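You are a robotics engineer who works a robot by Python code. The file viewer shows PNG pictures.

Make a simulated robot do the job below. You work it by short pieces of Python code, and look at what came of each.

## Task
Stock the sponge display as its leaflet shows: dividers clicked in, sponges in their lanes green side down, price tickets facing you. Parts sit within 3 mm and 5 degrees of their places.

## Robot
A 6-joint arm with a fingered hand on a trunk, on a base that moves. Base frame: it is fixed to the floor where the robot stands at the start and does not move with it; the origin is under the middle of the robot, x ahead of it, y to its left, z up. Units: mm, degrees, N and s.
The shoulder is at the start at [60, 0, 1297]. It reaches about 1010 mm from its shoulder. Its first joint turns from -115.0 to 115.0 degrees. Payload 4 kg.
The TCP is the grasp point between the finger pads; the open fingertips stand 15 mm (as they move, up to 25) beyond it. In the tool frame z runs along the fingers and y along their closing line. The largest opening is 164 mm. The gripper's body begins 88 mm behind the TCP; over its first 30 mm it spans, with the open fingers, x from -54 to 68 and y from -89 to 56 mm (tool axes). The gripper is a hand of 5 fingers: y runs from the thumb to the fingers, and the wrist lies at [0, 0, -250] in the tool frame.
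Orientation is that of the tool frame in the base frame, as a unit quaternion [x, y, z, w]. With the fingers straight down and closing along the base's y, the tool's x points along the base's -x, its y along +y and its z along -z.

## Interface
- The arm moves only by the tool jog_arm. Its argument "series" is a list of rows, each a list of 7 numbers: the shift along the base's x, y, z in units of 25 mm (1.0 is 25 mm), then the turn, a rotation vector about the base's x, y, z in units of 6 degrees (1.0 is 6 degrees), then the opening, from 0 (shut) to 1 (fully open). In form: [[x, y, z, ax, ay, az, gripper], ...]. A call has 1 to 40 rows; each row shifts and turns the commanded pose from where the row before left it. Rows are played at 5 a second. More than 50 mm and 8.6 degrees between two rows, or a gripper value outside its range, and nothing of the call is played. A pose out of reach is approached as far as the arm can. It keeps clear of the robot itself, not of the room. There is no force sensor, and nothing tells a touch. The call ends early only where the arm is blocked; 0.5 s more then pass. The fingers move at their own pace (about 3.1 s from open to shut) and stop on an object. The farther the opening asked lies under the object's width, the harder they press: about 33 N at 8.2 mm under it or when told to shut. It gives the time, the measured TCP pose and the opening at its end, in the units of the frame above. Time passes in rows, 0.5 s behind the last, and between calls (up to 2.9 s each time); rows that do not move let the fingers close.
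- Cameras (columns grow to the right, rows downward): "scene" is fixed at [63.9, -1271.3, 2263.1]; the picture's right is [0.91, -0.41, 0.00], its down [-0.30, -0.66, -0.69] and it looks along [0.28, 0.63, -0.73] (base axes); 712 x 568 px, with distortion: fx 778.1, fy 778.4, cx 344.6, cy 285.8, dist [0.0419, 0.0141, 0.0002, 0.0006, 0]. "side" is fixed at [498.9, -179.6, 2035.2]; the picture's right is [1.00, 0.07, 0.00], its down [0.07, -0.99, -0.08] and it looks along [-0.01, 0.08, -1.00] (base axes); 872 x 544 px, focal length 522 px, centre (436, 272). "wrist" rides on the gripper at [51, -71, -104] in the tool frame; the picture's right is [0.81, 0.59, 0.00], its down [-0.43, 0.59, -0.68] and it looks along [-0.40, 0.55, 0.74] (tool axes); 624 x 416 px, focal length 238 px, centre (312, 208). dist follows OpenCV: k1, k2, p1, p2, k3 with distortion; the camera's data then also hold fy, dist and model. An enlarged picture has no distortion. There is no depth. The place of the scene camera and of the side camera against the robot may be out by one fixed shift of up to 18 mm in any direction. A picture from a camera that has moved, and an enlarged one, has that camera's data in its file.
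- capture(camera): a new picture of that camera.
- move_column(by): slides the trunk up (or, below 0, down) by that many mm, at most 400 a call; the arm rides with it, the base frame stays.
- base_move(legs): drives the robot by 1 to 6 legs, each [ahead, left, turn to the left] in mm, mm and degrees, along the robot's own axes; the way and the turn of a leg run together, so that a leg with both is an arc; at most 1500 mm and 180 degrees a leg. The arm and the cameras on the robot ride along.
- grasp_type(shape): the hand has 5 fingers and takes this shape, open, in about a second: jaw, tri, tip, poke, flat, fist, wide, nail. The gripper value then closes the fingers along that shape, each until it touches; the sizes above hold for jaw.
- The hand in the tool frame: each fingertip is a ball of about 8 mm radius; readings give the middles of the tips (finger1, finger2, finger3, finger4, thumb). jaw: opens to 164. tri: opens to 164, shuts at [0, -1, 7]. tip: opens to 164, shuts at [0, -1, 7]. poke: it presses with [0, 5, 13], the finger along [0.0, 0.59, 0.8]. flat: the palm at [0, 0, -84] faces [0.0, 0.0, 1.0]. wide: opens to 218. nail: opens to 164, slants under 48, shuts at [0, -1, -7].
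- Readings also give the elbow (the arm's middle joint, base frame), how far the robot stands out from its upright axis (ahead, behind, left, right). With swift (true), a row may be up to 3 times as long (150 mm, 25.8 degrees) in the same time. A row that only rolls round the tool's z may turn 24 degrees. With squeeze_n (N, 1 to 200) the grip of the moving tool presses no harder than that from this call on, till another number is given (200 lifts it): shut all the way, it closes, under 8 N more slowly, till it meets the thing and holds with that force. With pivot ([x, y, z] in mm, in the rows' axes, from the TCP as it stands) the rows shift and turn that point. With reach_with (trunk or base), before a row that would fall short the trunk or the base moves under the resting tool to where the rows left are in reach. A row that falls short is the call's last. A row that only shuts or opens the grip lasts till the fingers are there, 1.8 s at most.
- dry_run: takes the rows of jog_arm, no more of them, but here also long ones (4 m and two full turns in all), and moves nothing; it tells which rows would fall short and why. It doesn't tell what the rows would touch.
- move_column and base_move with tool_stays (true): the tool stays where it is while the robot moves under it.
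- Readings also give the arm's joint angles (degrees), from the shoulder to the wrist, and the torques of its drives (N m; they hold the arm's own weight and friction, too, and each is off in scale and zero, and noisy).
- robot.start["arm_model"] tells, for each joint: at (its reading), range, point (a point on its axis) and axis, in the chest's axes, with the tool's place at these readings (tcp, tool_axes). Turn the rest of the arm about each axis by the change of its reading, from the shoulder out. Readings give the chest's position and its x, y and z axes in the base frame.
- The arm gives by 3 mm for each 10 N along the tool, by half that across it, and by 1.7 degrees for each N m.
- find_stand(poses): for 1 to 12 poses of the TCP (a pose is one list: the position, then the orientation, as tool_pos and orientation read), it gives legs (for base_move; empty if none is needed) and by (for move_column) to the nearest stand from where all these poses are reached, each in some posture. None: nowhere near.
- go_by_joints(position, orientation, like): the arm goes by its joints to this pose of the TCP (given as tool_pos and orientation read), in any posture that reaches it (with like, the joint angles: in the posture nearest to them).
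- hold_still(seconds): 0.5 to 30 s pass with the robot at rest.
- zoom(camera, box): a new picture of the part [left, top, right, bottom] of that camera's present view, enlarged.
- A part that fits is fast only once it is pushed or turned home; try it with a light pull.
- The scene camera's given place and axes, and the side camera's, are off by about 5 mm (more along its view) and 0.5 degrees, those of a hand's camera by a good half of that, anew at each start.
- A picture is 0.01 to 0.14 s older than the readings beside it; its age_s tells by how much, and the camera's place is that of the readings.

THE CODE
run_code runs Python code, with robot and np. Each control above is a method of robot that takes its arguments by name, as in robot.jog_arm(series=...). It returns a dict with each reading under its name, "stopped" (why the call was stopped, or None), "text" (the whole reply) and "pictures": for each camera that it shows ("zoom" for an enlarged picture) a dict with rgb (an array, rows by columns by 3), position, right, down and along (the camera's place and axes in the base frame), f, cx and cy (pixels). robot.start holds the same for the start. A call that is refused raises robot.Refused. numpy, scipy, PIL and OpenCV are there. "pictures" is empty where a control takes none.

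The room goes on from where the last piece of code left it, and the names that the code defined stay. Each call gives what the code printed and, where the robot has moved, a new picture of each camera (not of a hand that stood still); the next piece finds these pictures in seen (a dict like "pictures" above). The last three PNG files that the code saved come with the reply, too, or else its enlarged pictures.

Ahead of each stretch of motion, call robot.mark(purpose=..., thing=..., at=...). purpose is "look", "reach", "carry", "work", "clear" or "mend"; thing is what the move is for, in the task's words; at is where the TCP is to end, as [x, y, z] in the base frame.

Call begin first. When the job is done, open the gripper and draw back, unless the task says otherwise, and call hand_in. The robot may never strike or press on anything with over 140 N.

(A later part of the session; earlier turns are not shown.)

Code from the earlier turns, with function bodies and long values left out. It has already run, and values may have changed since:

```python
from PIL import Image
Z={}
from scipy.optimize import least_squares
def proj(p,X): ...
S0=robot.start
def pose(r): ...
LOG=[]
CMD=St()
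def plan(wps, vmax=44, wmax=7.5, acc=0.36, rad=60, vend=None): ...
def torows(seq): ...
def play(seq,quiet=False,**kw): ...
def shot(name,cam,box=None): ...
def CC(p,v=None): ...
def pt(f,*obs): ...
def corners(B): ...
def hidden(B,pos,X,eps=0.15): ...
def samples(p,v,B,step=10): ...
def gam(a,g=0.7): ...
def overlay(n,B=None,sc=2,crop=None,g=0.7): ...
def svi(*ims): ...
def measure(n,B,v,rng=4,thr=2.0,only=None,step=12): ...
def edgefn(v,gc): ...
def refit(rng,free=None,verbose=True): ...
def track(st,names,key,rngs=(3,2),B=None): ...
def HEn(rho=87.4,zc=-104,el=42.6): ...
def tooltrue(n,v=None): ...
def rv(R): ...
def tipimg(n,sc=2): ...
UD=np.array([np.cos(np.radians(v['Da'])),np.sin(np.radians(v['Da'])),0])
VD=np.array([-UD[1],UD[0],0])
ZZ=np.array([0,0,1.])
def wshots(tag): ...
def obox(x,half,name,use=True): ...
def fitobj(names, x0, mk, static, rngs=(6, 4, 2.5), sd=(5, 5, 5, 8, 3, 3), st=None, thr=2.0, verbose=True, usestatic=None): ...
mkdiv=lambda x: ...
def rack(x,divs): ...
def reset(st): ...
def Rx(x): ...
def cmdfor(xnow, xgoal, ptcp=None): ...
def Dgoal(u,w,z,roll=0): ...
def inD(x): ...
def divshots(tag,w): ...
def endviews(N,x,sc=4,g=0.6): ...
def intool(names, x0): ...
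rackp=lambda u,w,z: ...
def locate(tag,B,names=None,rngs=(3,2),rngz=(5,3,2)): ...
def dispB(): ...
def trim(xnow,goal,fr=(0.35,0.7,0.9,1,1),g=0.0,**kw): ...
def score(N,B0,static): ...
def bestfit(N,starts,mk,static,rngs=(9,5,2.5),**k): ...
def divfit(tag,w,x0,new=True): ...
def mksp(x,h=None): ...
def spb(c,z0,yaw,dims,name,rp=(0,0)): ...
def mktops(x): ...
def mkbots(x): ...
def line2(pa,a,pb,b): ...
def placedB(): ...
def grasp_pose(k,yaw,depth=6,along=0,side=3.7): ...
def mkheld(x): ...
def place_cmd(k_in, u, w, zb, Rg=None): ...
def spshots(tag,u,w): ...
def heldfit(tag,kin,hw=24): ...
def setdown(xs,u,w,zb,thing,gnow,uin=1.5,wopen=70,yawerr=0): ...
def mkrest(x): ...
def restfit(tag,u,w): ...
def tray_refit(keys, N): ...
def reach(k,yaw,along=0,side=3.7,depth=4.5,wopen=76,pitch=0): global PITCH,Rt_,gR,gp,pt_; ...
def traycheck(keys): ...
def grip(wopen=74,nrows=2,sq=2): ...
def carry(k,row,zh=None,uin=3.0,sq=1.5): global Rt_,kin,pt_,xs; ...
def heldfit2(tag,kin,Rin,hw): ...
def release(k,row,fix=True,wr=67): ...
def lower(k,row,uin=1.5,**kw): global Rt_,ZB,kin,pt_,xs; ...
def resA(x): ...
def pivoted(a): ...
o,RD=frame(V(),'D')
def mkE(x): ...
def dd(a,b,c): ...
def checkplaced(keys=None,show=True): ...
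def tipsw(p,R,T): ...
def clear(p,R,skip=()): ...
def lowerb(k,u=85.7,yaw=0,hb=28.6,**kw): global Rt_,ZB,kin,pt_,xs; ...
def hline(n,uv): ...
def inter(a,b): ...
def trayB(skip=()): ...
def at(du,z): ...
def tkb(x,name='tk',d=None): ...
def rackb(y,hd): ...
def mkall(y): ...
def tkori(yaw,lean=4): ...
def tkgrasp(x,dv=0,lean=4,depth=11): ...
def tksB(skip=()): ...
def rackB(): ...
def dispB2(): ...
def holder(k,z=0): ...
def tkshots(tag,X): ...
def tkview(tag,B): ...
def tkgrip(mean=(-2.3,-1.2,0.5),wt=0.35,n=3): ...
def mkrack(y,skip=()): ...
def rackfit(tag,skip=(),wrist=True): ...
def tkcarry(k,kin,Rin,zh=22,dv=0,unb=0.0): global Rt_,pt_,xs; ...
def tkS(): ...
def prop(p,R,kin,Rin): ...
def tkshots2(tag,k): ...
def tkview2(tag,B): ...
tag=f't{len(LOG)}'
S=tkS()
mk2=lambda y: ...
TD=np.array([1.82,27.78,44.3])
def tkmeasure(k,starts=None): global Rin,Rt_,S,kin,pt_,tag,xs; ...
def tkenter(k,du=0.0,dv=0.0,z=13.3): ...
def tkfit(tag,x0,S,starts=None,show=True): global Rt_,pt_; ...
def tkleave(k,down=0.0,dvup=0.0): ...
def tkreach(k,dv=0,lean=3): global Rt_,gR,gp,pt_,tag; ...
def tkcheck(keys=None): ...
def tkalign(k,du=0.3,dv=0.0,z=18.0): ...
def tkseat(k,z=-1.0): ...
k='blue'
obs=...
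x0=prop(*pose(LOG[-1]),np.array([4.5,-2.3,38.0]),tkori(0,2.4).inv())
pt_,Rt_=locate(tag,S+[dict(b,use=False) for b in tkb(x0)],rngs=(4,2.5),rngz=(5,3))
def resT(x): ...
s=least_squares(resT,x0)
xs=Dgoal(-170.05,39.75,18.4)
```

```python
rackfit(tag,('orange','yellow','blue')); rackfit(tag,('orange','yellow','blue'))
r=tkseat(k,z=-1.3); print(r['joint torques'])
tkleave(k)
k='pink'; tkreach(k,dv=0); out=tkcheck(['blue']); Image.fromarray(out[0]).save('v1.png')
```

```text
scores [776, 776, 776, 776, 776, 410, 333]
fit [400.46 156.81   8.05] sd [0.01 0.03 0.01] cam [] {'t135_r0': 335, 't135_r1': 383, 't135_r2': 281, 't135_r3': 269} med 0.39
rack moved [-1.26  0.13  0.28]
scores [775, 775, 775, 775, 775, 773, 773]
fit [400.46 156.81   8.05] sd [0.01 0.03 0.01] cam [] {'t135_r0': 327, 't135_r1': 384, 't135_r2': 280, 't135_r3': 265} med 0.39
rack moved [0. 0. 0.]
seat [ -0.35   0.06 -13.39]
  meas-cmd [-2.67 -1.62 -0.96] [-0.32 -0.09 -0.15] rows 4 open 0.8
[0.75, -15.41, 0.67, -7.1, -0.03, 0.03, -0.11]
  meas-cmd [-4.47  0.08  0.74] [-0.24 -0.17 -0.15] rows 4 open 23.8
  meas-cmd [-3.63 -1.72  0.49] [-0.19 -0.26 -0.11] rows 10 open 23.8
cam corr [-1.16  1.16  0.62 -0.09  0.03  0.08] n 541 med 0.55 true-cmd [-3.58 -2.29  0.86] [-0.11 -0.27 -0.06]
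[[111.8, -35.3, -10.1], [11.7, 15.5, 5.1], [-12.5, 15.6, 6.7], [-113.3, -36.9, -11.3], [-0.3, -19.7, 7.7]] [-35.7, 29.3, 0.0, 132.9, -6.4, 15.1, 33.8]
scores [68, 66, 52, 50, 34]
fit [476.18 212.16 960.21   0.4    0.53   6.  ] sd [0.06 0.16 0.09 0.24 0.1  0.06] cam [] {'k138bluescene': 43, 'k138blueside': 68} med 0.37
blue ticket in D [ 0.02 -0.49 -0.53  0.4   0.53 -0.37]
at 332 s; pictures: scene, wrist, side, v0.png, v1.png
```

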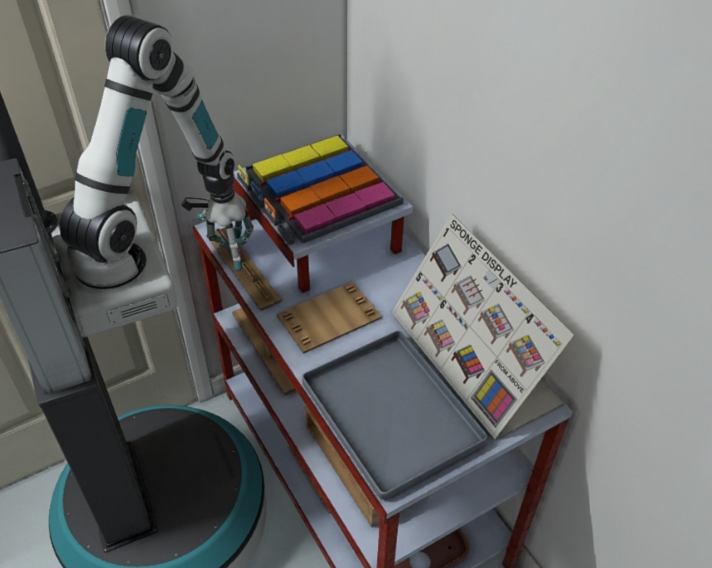

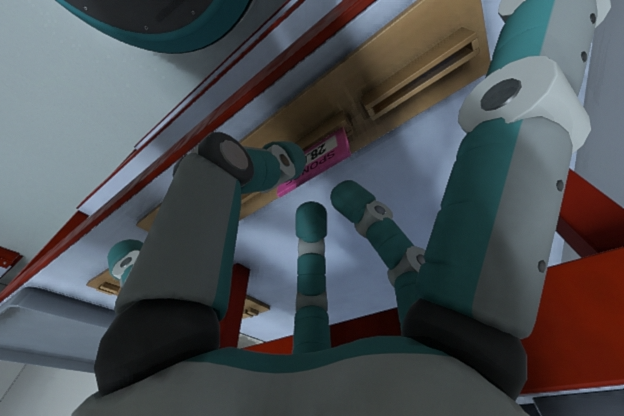

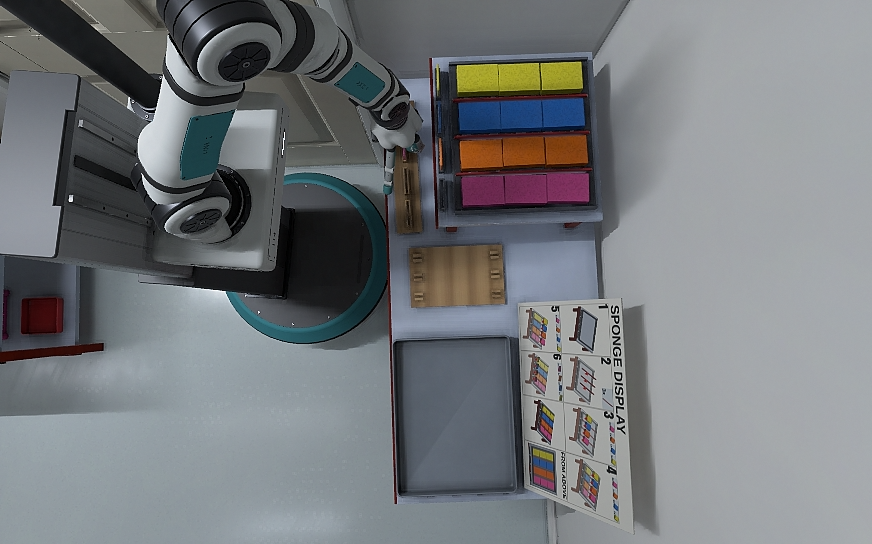

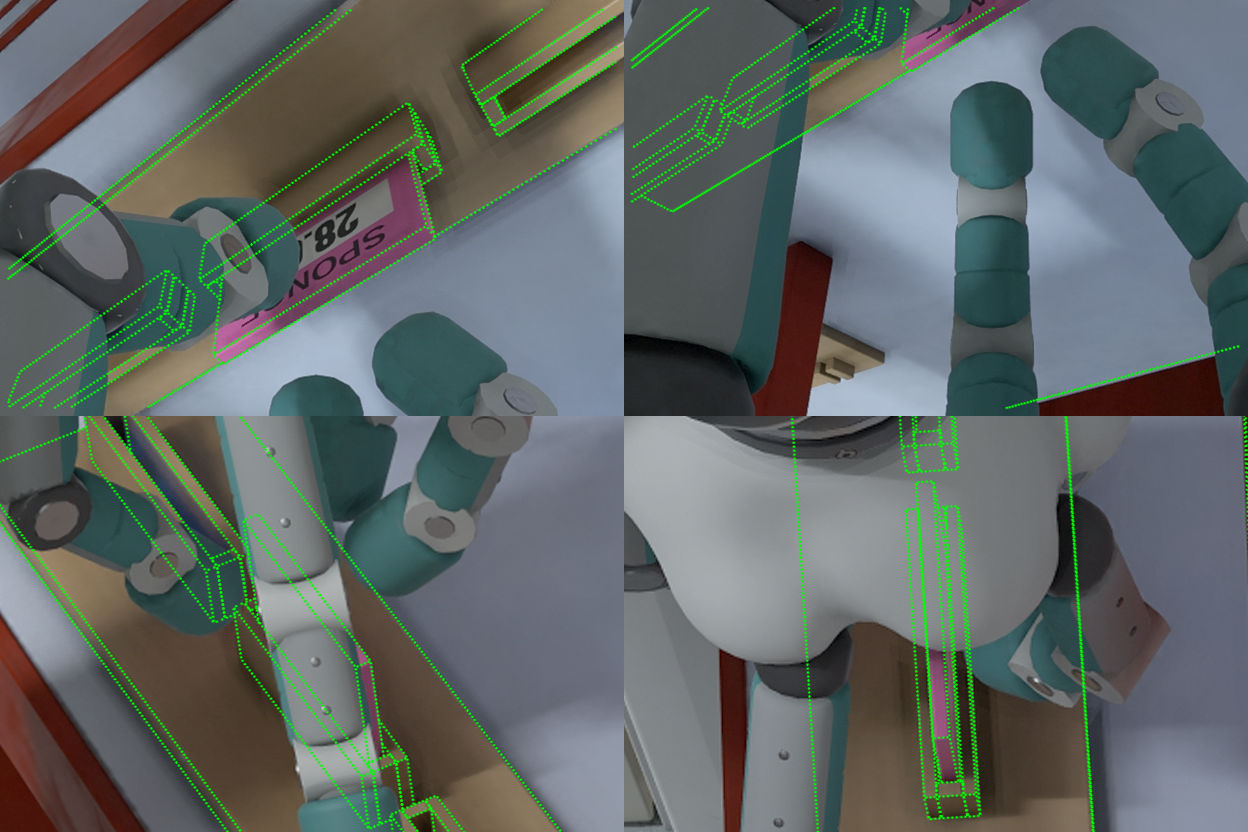

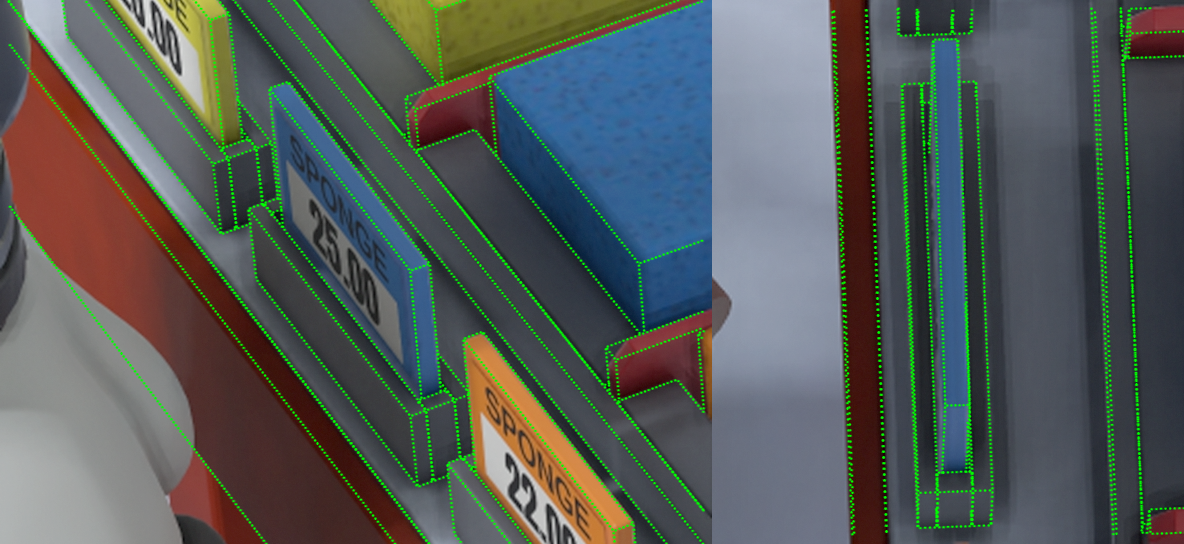

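```python
r=tkgrip(mean=(-4.3,-1.8,0.6),wt=0.5)
assert r['opening']<5
kin=np.array([0.8,-3.0,37.8]); Rin=tkori(0,2.4).inv()
tkcarry(k,kin,Rin,zh=21.5,dv=1.3)
tkmeasure(k,starts=[[0]*6,[0,-1,0,0,0,0],[0,1,0,0,0,0],[-1,0,0,0,0,0],[1,0,0,0,0,0],[-2,0,0,0,0,0],[2,0,0,0,0,0],[0,0,0,0,-2,0],[0,0,0,0,2,0],[-1,-1,1,-2,-2,0.7],[-2,0,0,2,0,-1.5],[1,0,0,2,0,-1]])
```

```text
meas-cmd [-1.87  1.04  0.13] [-0.19 -0.26 -0.11] rows 7 open 0.0
[[98.0, -32.5, 1.3], [6.8, 8.7, 7.9], [-6.3, 8.1, 8.1], [-98.6, -32.1, 0.3], [0.3, -7.1, 4.9]]
  meas-cmd [-3.56  0.64  1.17] [ 0.04 -0.2   0.04] rows 15 open 0.0
[[89.7, -29.1, 5.1], [7.2, 8.1, 6.9], [-6.3, 8.1, 8.1], [-90.6, -29.0, 4.5], [0.3, -7.1, 4.9]] [-10.8, 11.4, 0.0, 126.5, -0.3, 39.5, 4.7]
cam corr [ 1.27  0.85 -1.16 -0.13 -0.13  0.02] n 931 med 0.5 true-cmd [-1.86 -1.31 -0.14] [ 0.08 -0.3  -0.06]
carried over [-168.54 -116.68   21.35   -0.15   -0.23   -0.06]
scores [143, 135, 121, 120, 115, 112, 111, 110, 109, 105, 88, 76]
in D [-167.62 -116.83   23.03   -0.04   -2.18   -0.84] in tool [ 0.74 -2.12 35.94] true-cmd [-1.74 -1.22 -0.36] side score 19
bottom corners [[1.2, -27.83, 23.05], [2.03, 28.17, 23.02]]
[[89.7, -29.1, 5.1], [7.2, 8.1, 6.9], [-6.3, 8.1, 8.1], [-90.6, -29.0, 4.5], [0.3, -7.1, 4.9]] [0.43, -12.73, 0.64, -6.87, -0.02, -0.09, -0.01]
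at 339 s; pictures: scene, wrist, side, v0.png
```

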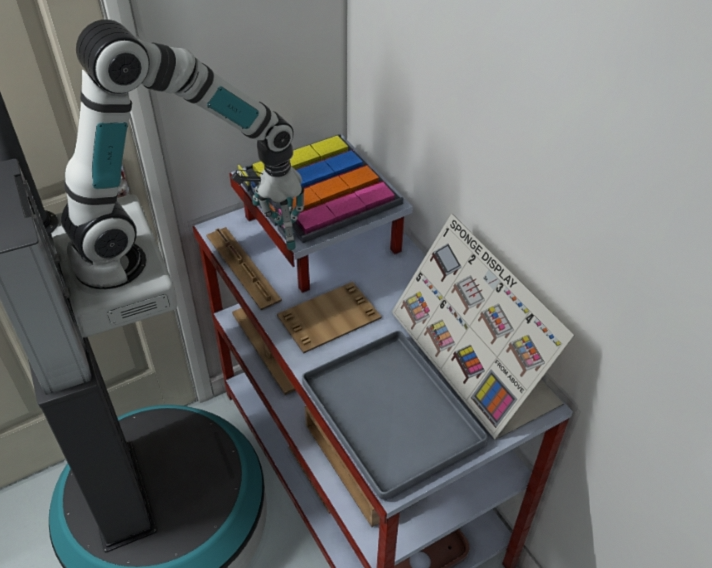

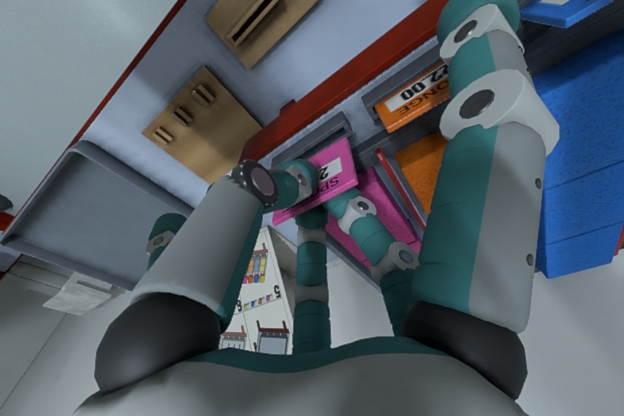

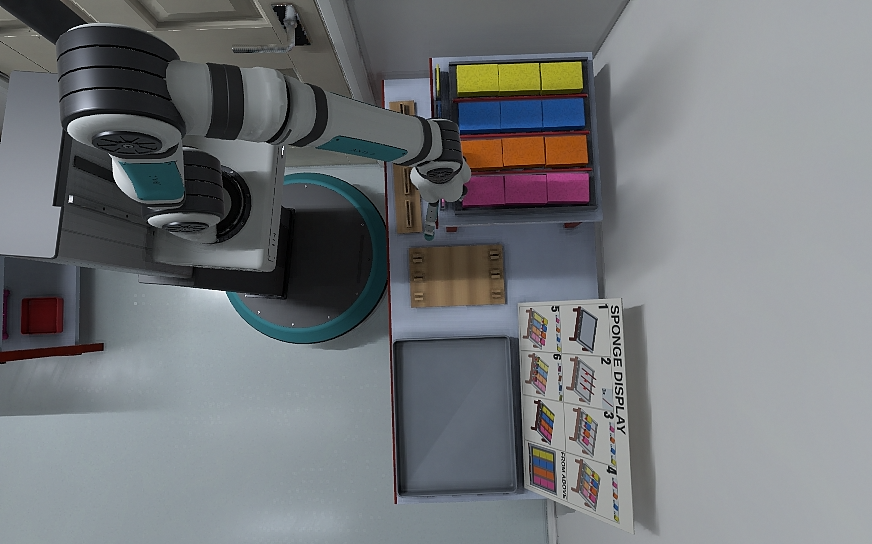

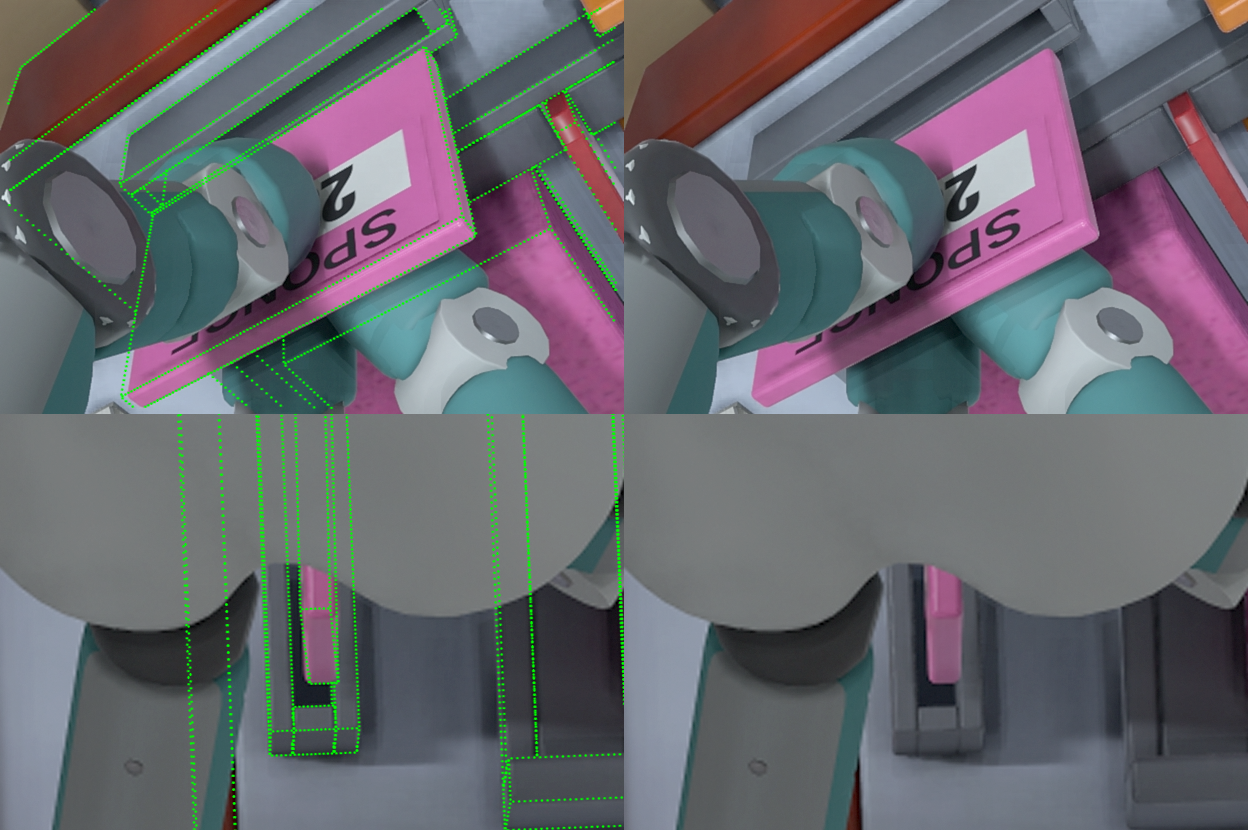

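```python
obs=[(tag+'_s2',(0,-1,1),(446,266)),(tag+'_s2',(0,-1,0),(445,333)),(tag+'e',(-1,-1,1),(127,393)),(tag+'e',(1,-1,1),(141,408)),(tag+'e',(1,1,1),(477,238)),(tag+'e',(-1,1,0),(426,47))]
s=least_squares(resT,xs); print(inD(s.x),np.abs(s.fun).max())
x1=tkfit(tag,s.x,S,starts=[[0]*6,[0,0,-.7,0,0,0],[0,0,.7,0,0,0],[0,0,0,0,0,.7],[0,0,0,0,0,-.7]]); print(inD(x1))
```

```text
[-167.55 -116.65   21.82    0.69   -0.77   -1.37] 2.6125495433955734
scores [142, 142, 141, 140, 136]
in D [-167.63 -116.83   23.03   -0.03   -2.18   -0.85] in tool [ 0.74 -2.12 35.94] true-cmd [-1.75 -1.22 -0.35] side score 19
bottom corners [[1.2, -27.83, 23.05], [2.03, 28.17, 23.02]]
[-167.63 -116.83   23.03   -0.03   -2.18   -0.85]
at 339 s; pictures: v0.png
```

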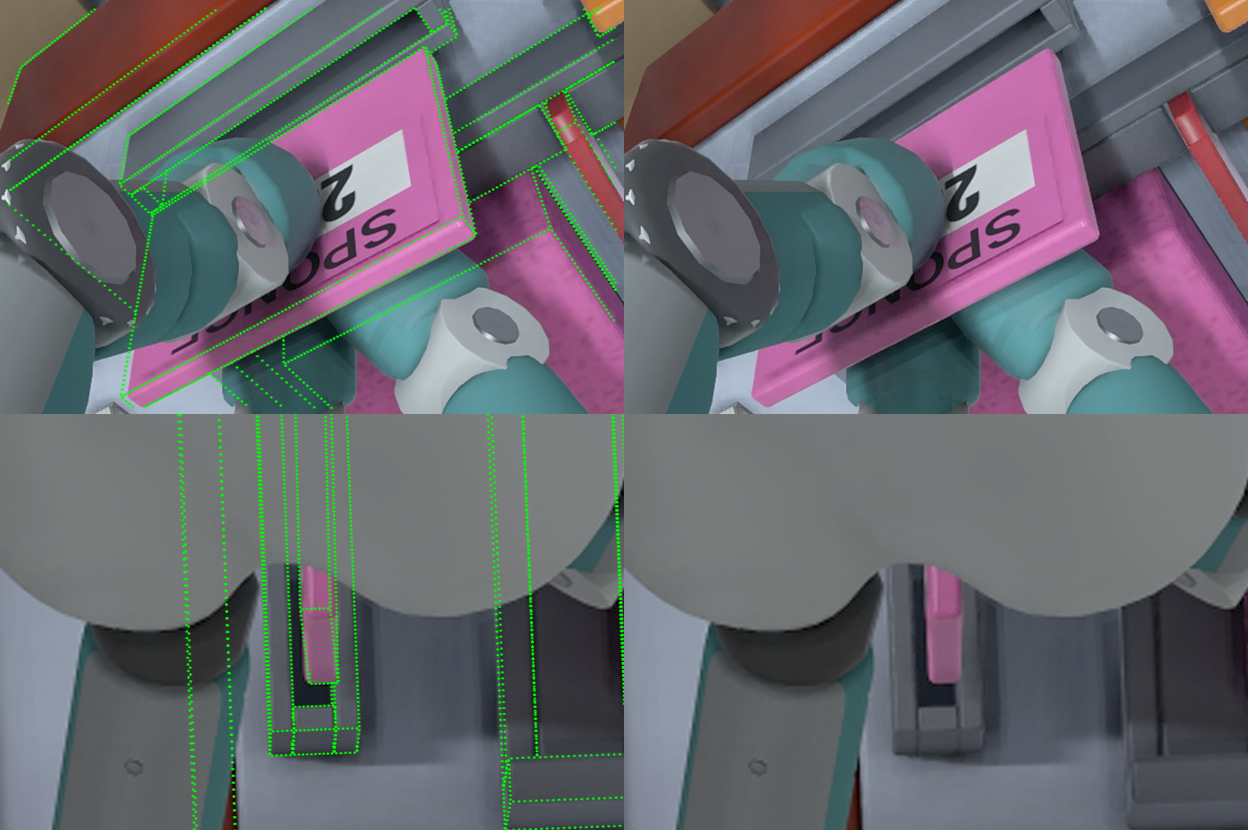

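```python
xs=(s.x+x1)/2; kin=Rt_.inv().apply(xs[:3]-pt_); Rin=Rt_.inv()*Rx(xs)
r=tkalign(k,du=0.3,dv=0.2,z=18.2); tkmeasure(k,starts=[[0]*6,[-.4,0,0,0,0,0],[.4,0,0,0,0,0],[0,0,.6,0,0,0],[0,0,-.6,0,0,0]])
```

```text
meas-cmd [-3.15  0.23  3.22] [-0.31 -0.3  -0.26] rows 3 open 0.0
cam corr [ 2.03  1.64 -1.87 -0.13 -0.13  0.06] n 885 med 0.49 true-cmd [-1.01 -1.62 -0.18] [ 0.08 -0.56 -0.29]
carried over [-168.14 -117.21   18.37    0.1    -0.16   -0.13]
scores [157, 156, 152, 152, 142]
in D [-167.45 -117.67   17.89   -0.26   -1.18   -2.07] in tool [ 0.46 -1.52 36.92] true-cmd [-0.93 -1.44 -0.31] side score 22
bottom corners [[0.78, -28.65, 18.02], [2.8, 27.32, 17.76]]
[[89.7, -29.1, 5.1], [6.5, 8.4, 6.9], [-6.3, 8.1, 8.1], [-90.6, -29.0, 4.5], [0.3, -7.1, 4.9]] [0.64, -13.06, 0.73, -6.86, -0.03, -0.04, -0.07]
at 340 s; pictures: scene, wrist, side, v0.png
```

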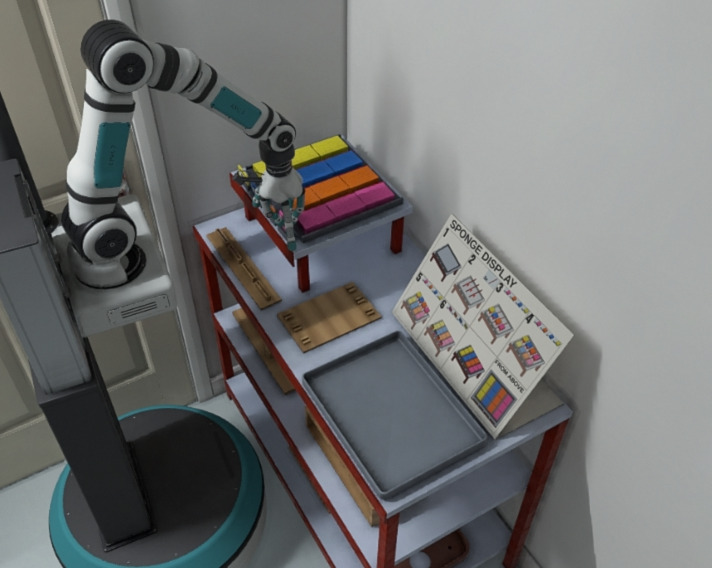

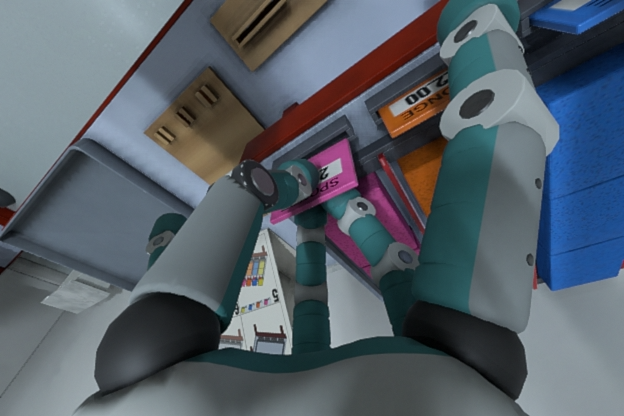

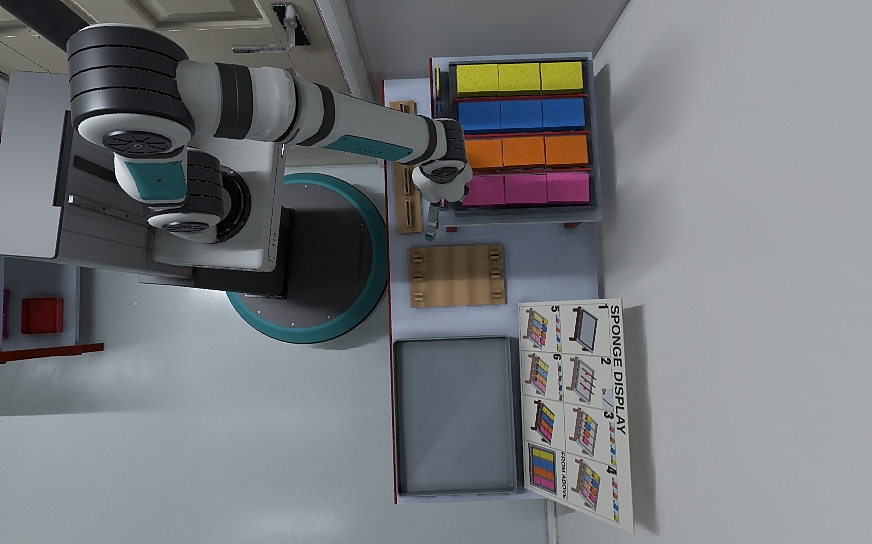

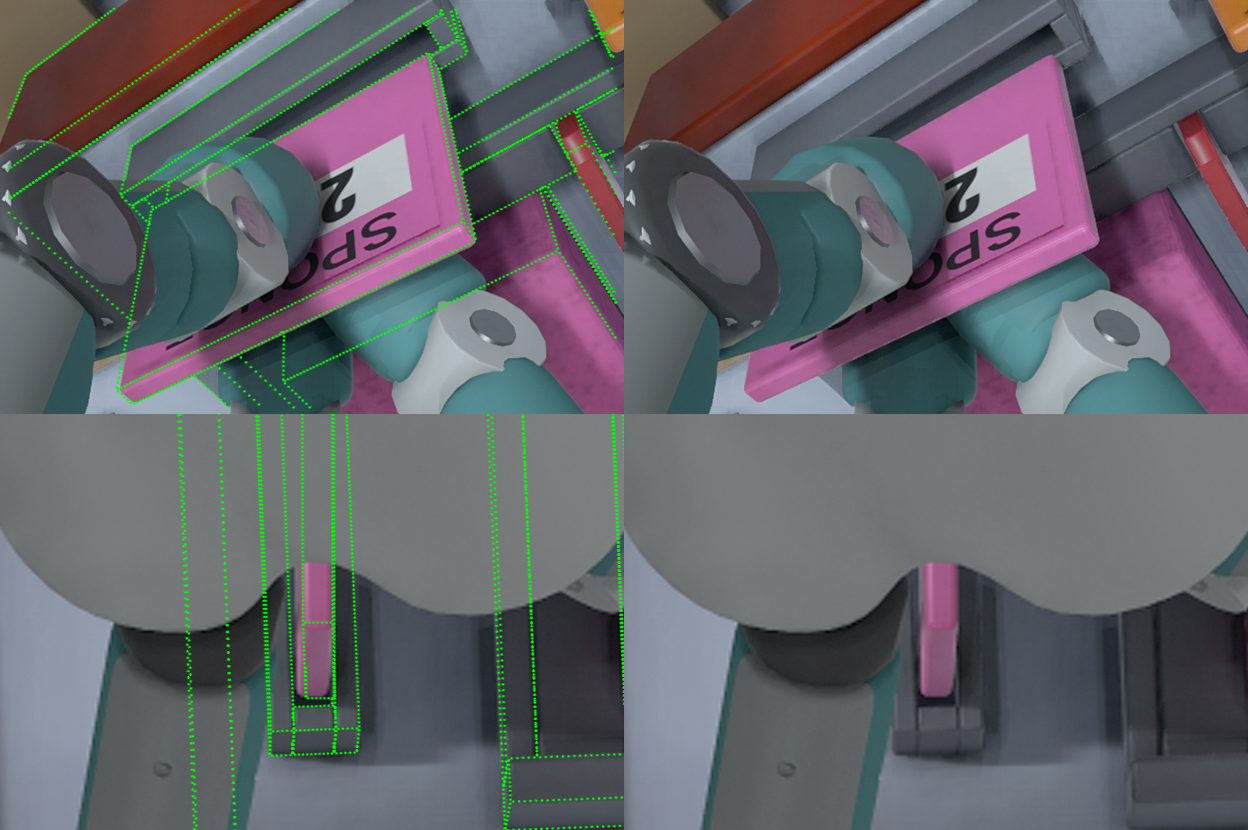

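```python
x1=xs.copy()
obs=[(tag+'_s2',(0,-1,1),(440,278)),(tag+'_s2',(0,-1,0),(437,347)),(tag+'e',(-1,-1,1),(119,388)),(tag+'e',(1,-1,1),(133,404)),(tag+'e',(1,1,1),(478,242)),(tag+'e',(-1,1,0),(431,53))]
s=least_squares(resT,xs); print(inD(s.x),np.abs(s.fun).max()); print(((s.x[:3]+Rx(s.x).apply([[0,-28,0],[0,28,0]])-holder(k)[:3])@RD).round(2).tolist())
shot(tag+'z','wrist',[305,120,380,170]); svi(np.hstack([gam(Z[tag+'z']['rgb'],0.7),overlay(tag+'z',tkb(s.x)+S,sc=1)]))
```

```text
[-167.8  -117.47   17.53    0.13   -0.24   -2.86] 3.590627582681009
[[0.04, -28.44, 17.47], [2.83, 27.49, 17.59]]
at 340 s; pictures: v0.png
```

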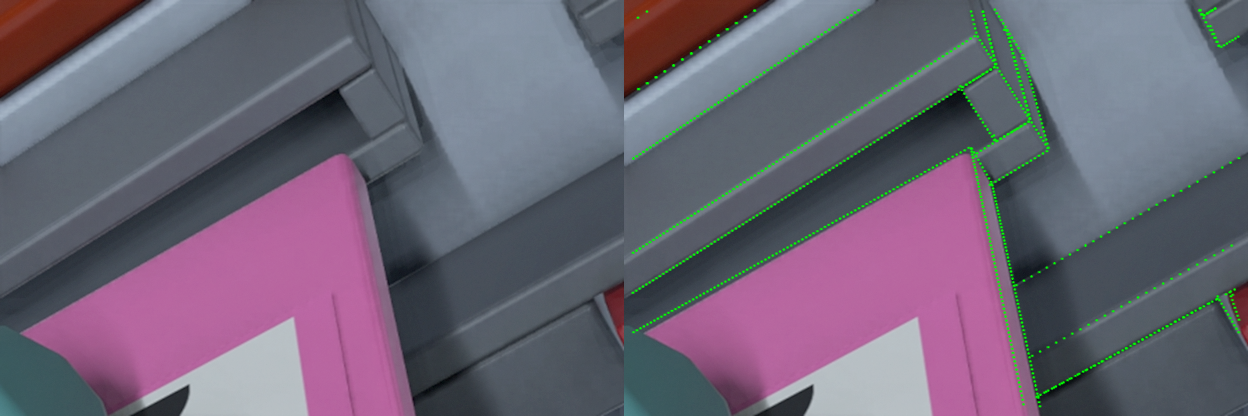

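```python
xs=s.x*0.75+x1*0.25; xs[:3]-=UD*0.1; kin=Rt_.inv().apply(xs[:3]-pt_); Rin=Rt_.inv()*Rx(xs)
r=tkalign(k,du=0.2,dv=0.0,z=17.6); tkmeasure(k,starts=[[0]*6,[-.4,0,0,0,0,0],[.4,0,0,0,0,0],[0,0,.6,0,0,0],[0,0,-.6,0,0,0]])
```

```text
meas-cmd [-1.87  0.15  0.65] [-0.13 -0.27  0.16] rows 3 open 0.3
cam corr [ 1.85  1.54 -2.51 -0.16 -0.24 -0.03] n 796 med 0.58 true-cmd [-1.   -1.7  -0.68] [ 0.09 -0.37 -0.04]
carried over [-169.22 -116.93   17.23    0.51    0.13    0.39]
scores [112, 110, 109, 103, 101]
in D [-168.62 -116.94   16.62    0.25   -0.32    1.44] in tool [ 0.58 -1.43 37.55] true-cmd [-0.95 -1.49 -0.92] side score 15
bottom corners [[1.32, -27.93, 16.5], [-0.09, 28.05, 16.74]]
[[89.7, -29.1, 5.1], [6.5, 8.4, 6.9], [-5.7, 7.4, 8.1], [-90.6, -29.0, 4.5], [0.3, -7.1, 4.9]] [0.81, -13.3, 0.63, -6.8, 0.06, 0.05, -0.04]
at 341 s; pictures: scene, wrist, side, v0.png
```

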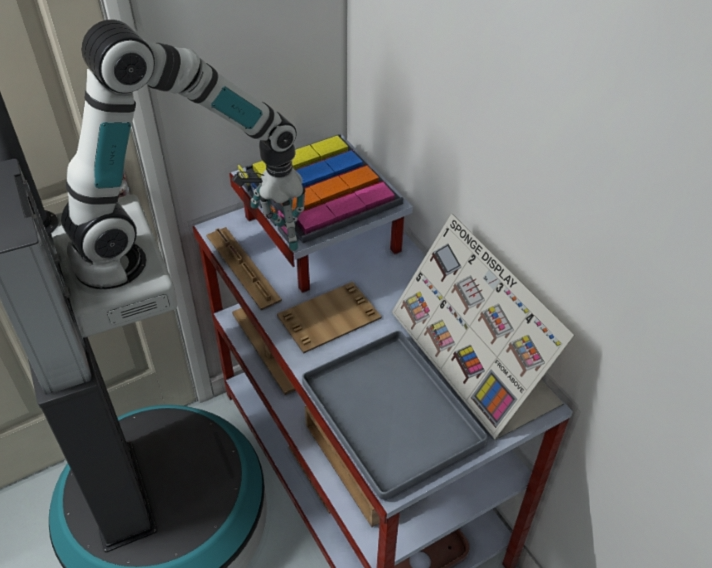

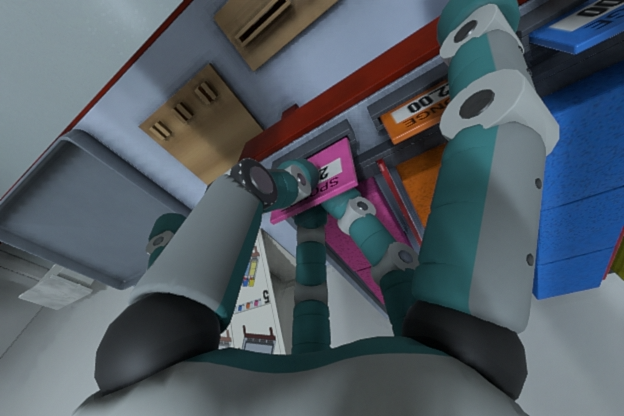

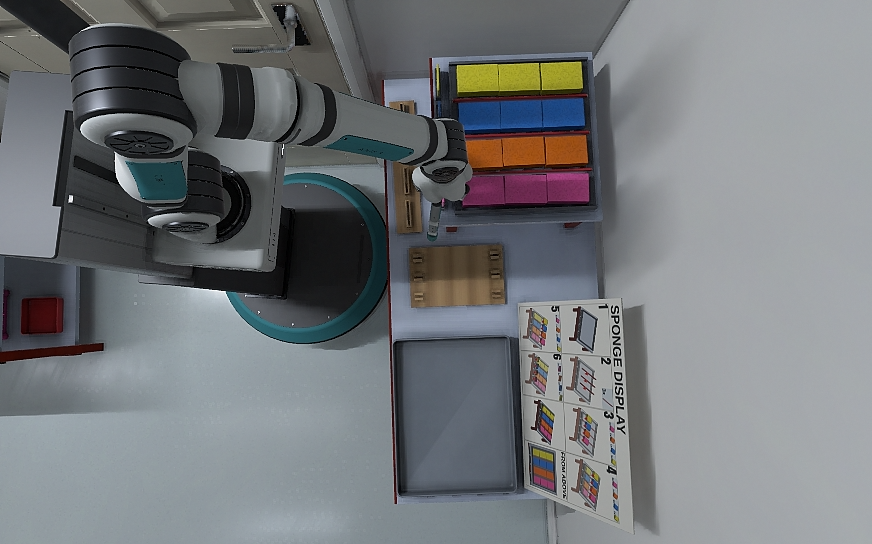

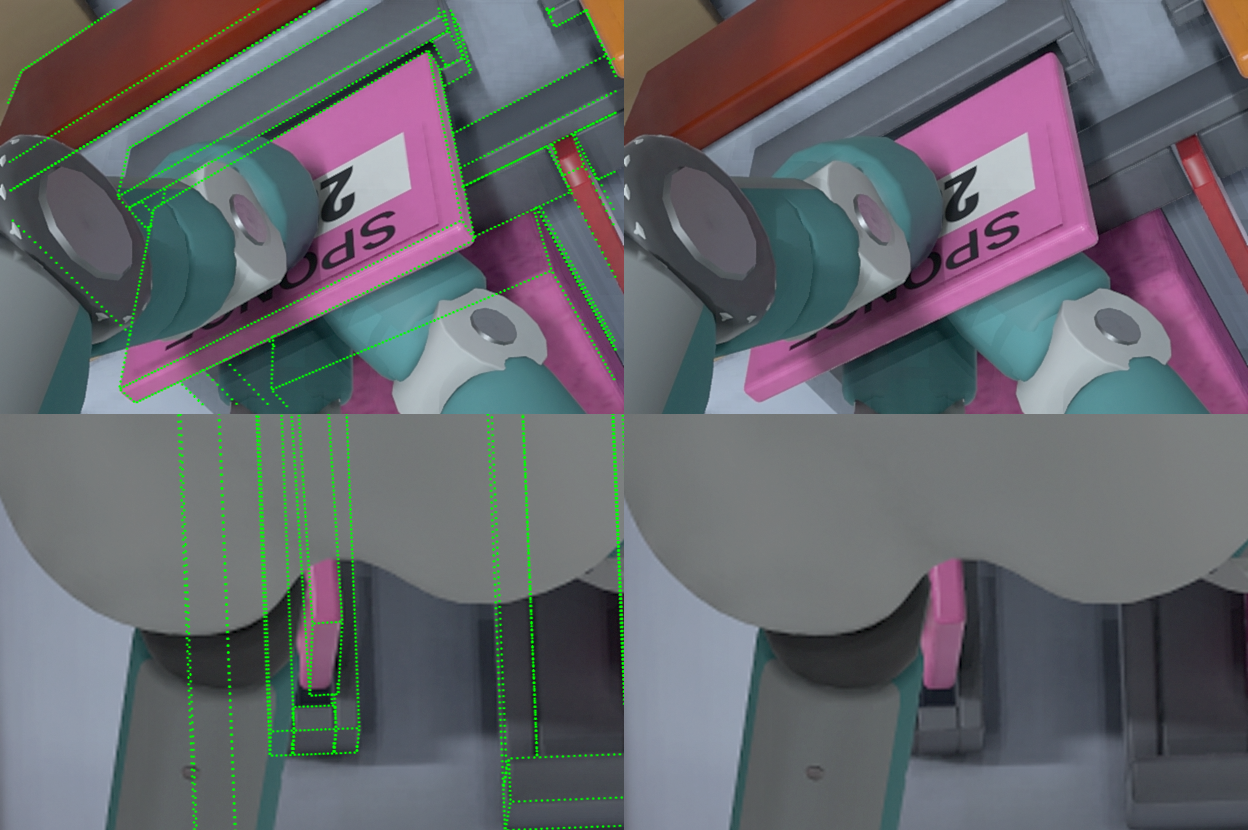

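```python
xc=Dgoal(-169.22,-116.93,17.23); xc[3]=0.5; xc[5]+=0.39
shot(tag+'z','wrist',[315,120,375,160]); c=proj(CC(dict(S0['pictures']['side'],cam='side',st=-1)),holder(k,18)[:3]-VD*26)[0]; shot(tag+'y','side',[float(c[0]-12),float(c[1]-7.5),float(c[0]+12),float(c[1]+7.5)])
svi(np.hstack([gam(Z[tag+'z']['rgb'],0.7),overlay(tag+'z',tkb(xc)+S,sc=1)]),np.hstack([gam(Z[tag+'y']['rgb'],0.7)[:,150:722],overlay(tag+'y',tkb(xc)+S,sc=1)[:,150:722]]))
```

```text
at 341 s; pictures: v0.png, v1.png
```

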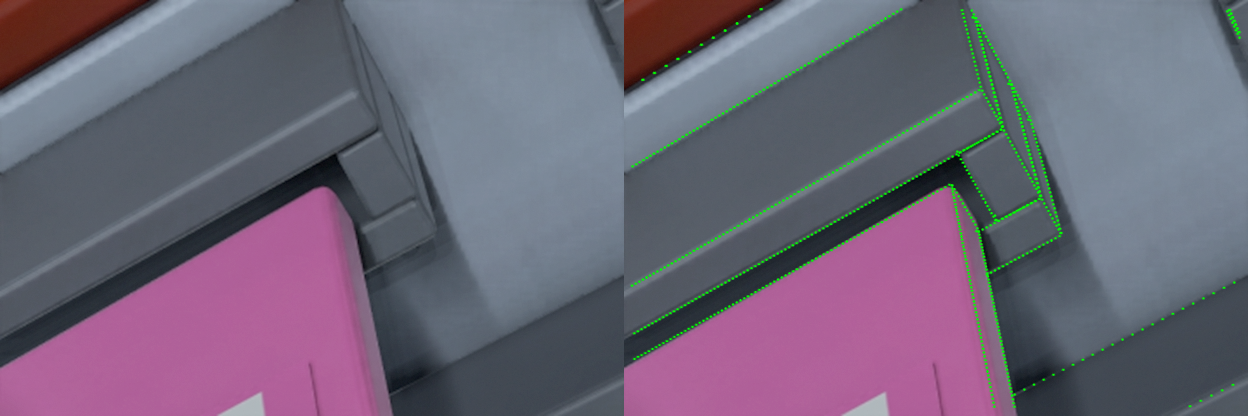

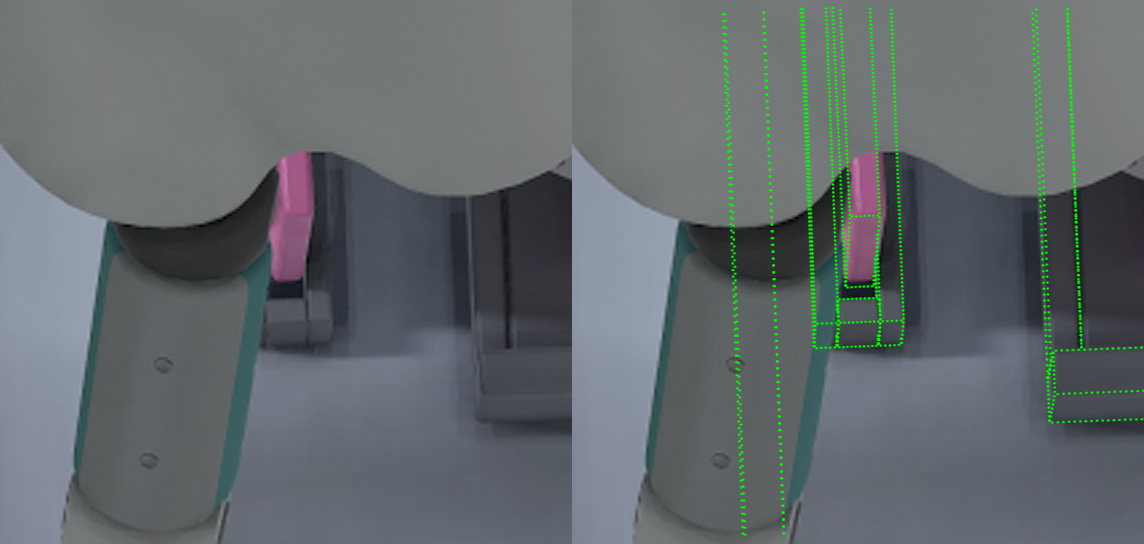

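```python
xs=xc.copy(); xs[:3]+=VD*0.25+UD*0.1; kin=Rt_.inv().apply(xc[:3]-pt_); Rin=Rt_.inv()*Rx(xc)
r=tkenter(k,du=0.1,dv=0.0,z=12.5); tkmeasure(k,starts=[[0]*6,[-.4,0,0,0,0,0],[.4,0,0,0,0,0],[0,0,1,0,0,0],[0,0,1.5,2,0,0],[0,0,1.5,-2,0,0]])
```

```text
meas-cmd [-3.76 -0.98 -0.02] [ 0.04 -0.17 -0.19] rows 4 open 0.0
cam corr [ 1.93  2.16 -1.9  -0.08 -0.14 -0.01] n 742 med 0.52 true-cmd [-1.67 -1.55 -1.11] [ 0.17 -0.21 -0.19]
carried over [-170.03 -116.9    12.31    0.75    0.12   -0.04]
scores [118, 116, 116, 112, 86, 67]
in D [-169.92 -116.69   11.98    0.15   -0.59    0.28] in tool [ 0.89 -2.01 37.06] true-cmd [-1.58 -1.28 -1.32] side score 20
bottom corners [[-0.55, -27.69, 11.9], [-0.82, 28.31, 12.05]]
[[89.7, -29.1, 5.1], [6.5, 8.4, 6.9], [-5.7, 7.4, 8.1], [-90.6, -29.0, 4.5], [0.5, -8.5, 6.6]] [0.26, -12.74, 0.63, -6.93, -0.05, -0.01, -0.05]
at 342 s; pictures: scene, wrist, side, v0.png
```

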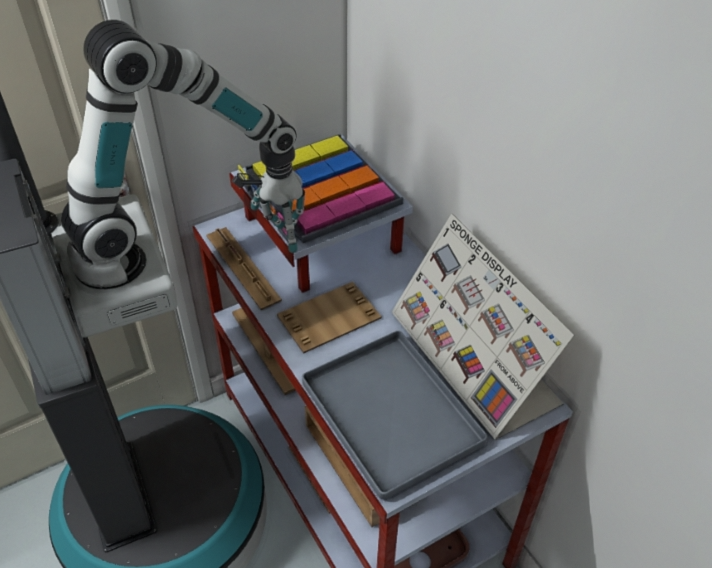

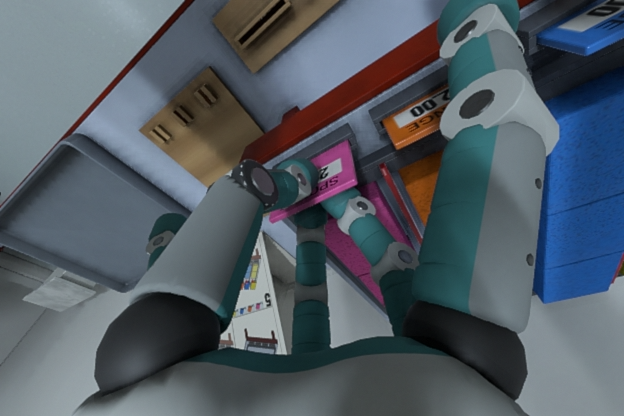

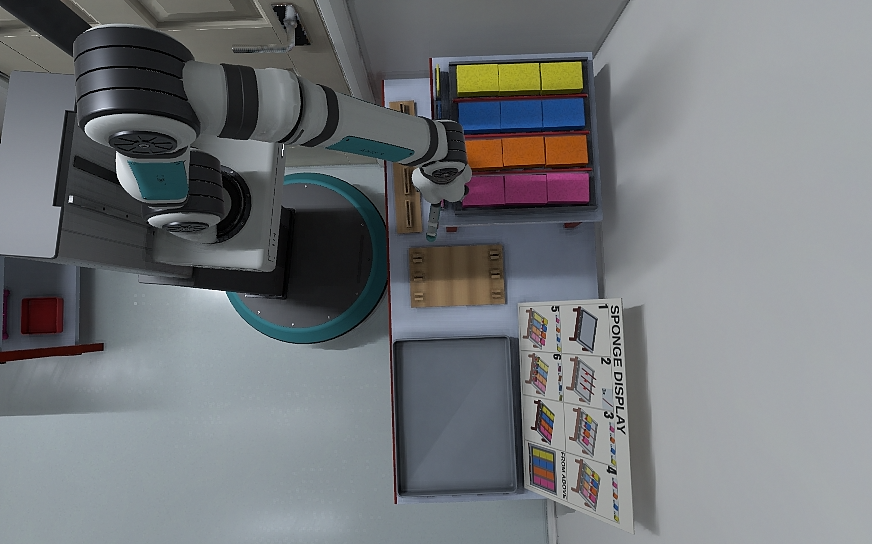

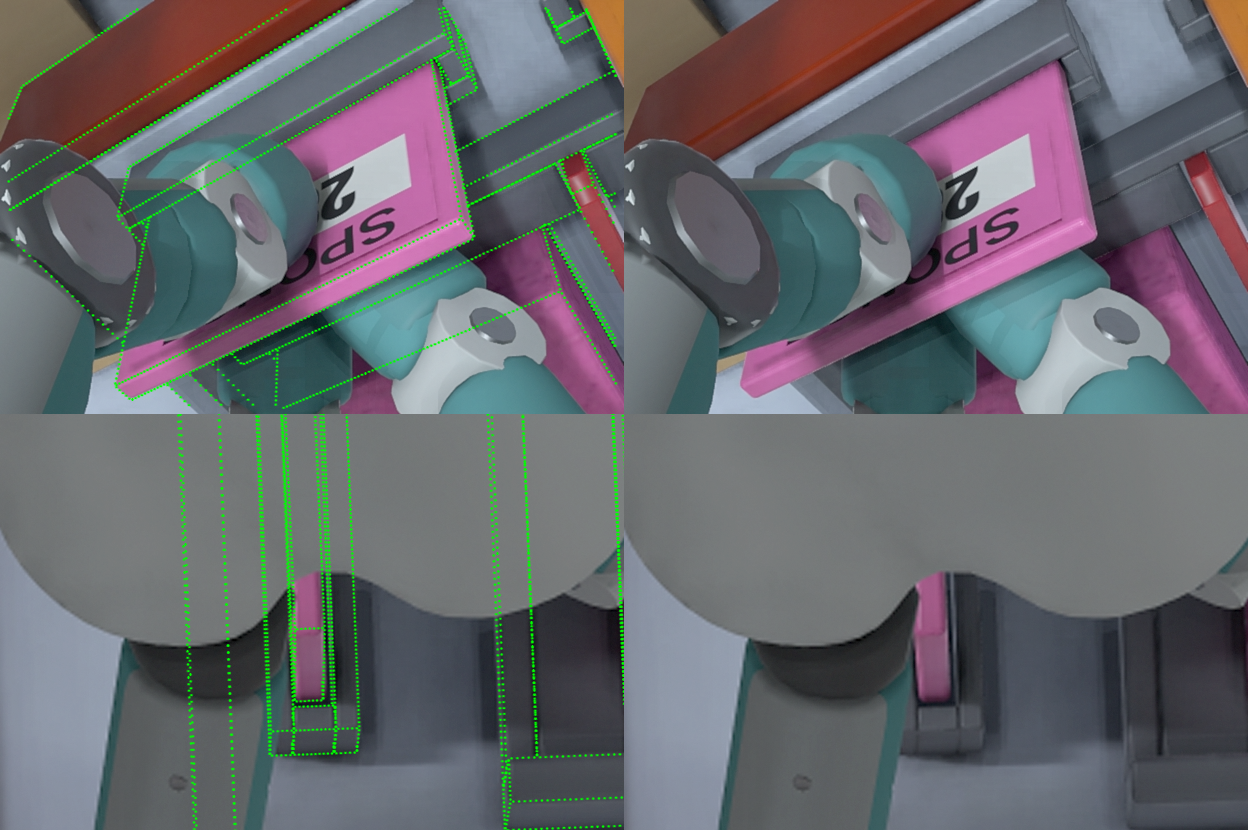

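```python
pend=np.array([400,-15,1065.])
d=robot.dry_run(series=torows([(CMD.p+ZZ*30,CMD.R,.15),(pend,CMD.R,1.0)])); print(d['text'])
assert 'every row is in reach' in d['text']
r=tkseat(k,z=-1.3); print(r['joint torques'])
tkleave(k)
robot.mark(purpose='clear',thing='sponge display',at=[float(x) for x in pend])
p0=CMD.p.copy()
seq=plan([(p0+ZZ*25-UD*10,None,50),(pend,None,164)],rad=[20],vmax=20,acc=0.4,vend=0.2)
seq+=[seq[-1]]*2
r=play(seq,quiet=True,squeeze_n=8); print(r['opening'])
out=tkcheck(['pink','orange','blue','yellow']); N=checkplaced()
Image.fromarray(np.vstack(out[:2])).save('v0.png'); Image.fromarray(np.vstack(out[2:])).save('v1.png')
```

```text
every row is in reach
fingertips at the last pose, as now bent (base frame): [[353.0, 67.0, 1058.0], [404.0, -8.0, 1058.0], [405.0, -20.0, 1057.0], [383.0, -109.0, 1061.0], [389.0, -17.0, 1058.0]]
seat [  0.89  -0.25 -13.28]
  meas-cmd [-4.38 -0.43 -0.25] [ 0.04 -0.17 -0.19] rows 4 open 0.3
[0.7, -13.46, 0.74, -6.68, -0.03, -0.02, -0.1]
  meas-cmd [-3.58 -1.43  0.05] [ 0.04 -0.17 -0.19] rows 4 open 25.4
  meas-cmd [-3.  -0.2  1.3] [-0.37 -0.13 -0.1 ] rows 12 open 163.5
163.5
scores [56, 43, 41, 31, 26]
fit [493.    55.95 961.88  -0.45   0.66   6.42] sd [0.04 0.26 0.89 0.5  0.05 0.07] cam [] {'k146pinkscene': 12, 'k146pinkside': 84} med 0.4
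pink ticket in D [-0.59 -1.6   1.14 -0.45  0.66  0.05]
scores [72, 54, 31, 25, 22]
fit [484.11 135.52 961.69   0.54   0.85   6.57] sd [0.03 0.21 0.3  0.31 0.05 0.06] cam [] {'k146orangescene': 14, 'k146orangeside': 89} med 0.3
orange ticket in D [-0.6   0.46  0.95  0.54  0.85  0.2 ]
scores [40, 40, 37, 32, 11]
fit [476.13 212.64 960.16   1.12   0.4    6.27] sd [0.07 0.38 0.38 0.43 0.11 0.06] cam [] {'k146bluescene': 8, 'k146blueside': 67} med 0.47
blue ticket in D [ 0.02 -0.01 -0.58  1.12  0.4  -0.1 ]
scores [49, 45, 33, 32, 26]
fit [467.29 289.73 960.53   0.82   0.59   6.28] sd [0.05 0.51 0.87 0.34 0.06 0.06] cam [] {'k146yellowscene': 0, 'k146yellowside': 74} med 0.32
yellow ticket in D [-0.22 -0.41 -0.21  0.82  0.59 -0.09]
A pink in D [ -86.69 -116.69   -0.07] score 169
B yellow in D [-86.52 118.23   0.08] score 171
C blue in D [-86.89  38.51  -0.2 ] score 213
E orange in D [-86.53 -40.76   0.55] score 157
D yellow in D [ -1.77 117.01   0.03] score 236
F blue in D [-2.01 38.57 -0.43] score 336
A2 orange in D [ -0.91 -38.33   0.63] score 251
B2 pink in D [  -0.53 -116.79   -1.78] score 213
D2 pink in D [  84.95 -116.48   -2.46] score 199
C2 yellow in D [ 85.32 116.44   0.12] score 188
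E2 blue in D [84.8  38.67  0.43] score 224
F2 orange in D [ 86.02 -39.4    0.55] score 230
at 349 s; pictures: scene, wrist, side, v0.png, v1.png
```

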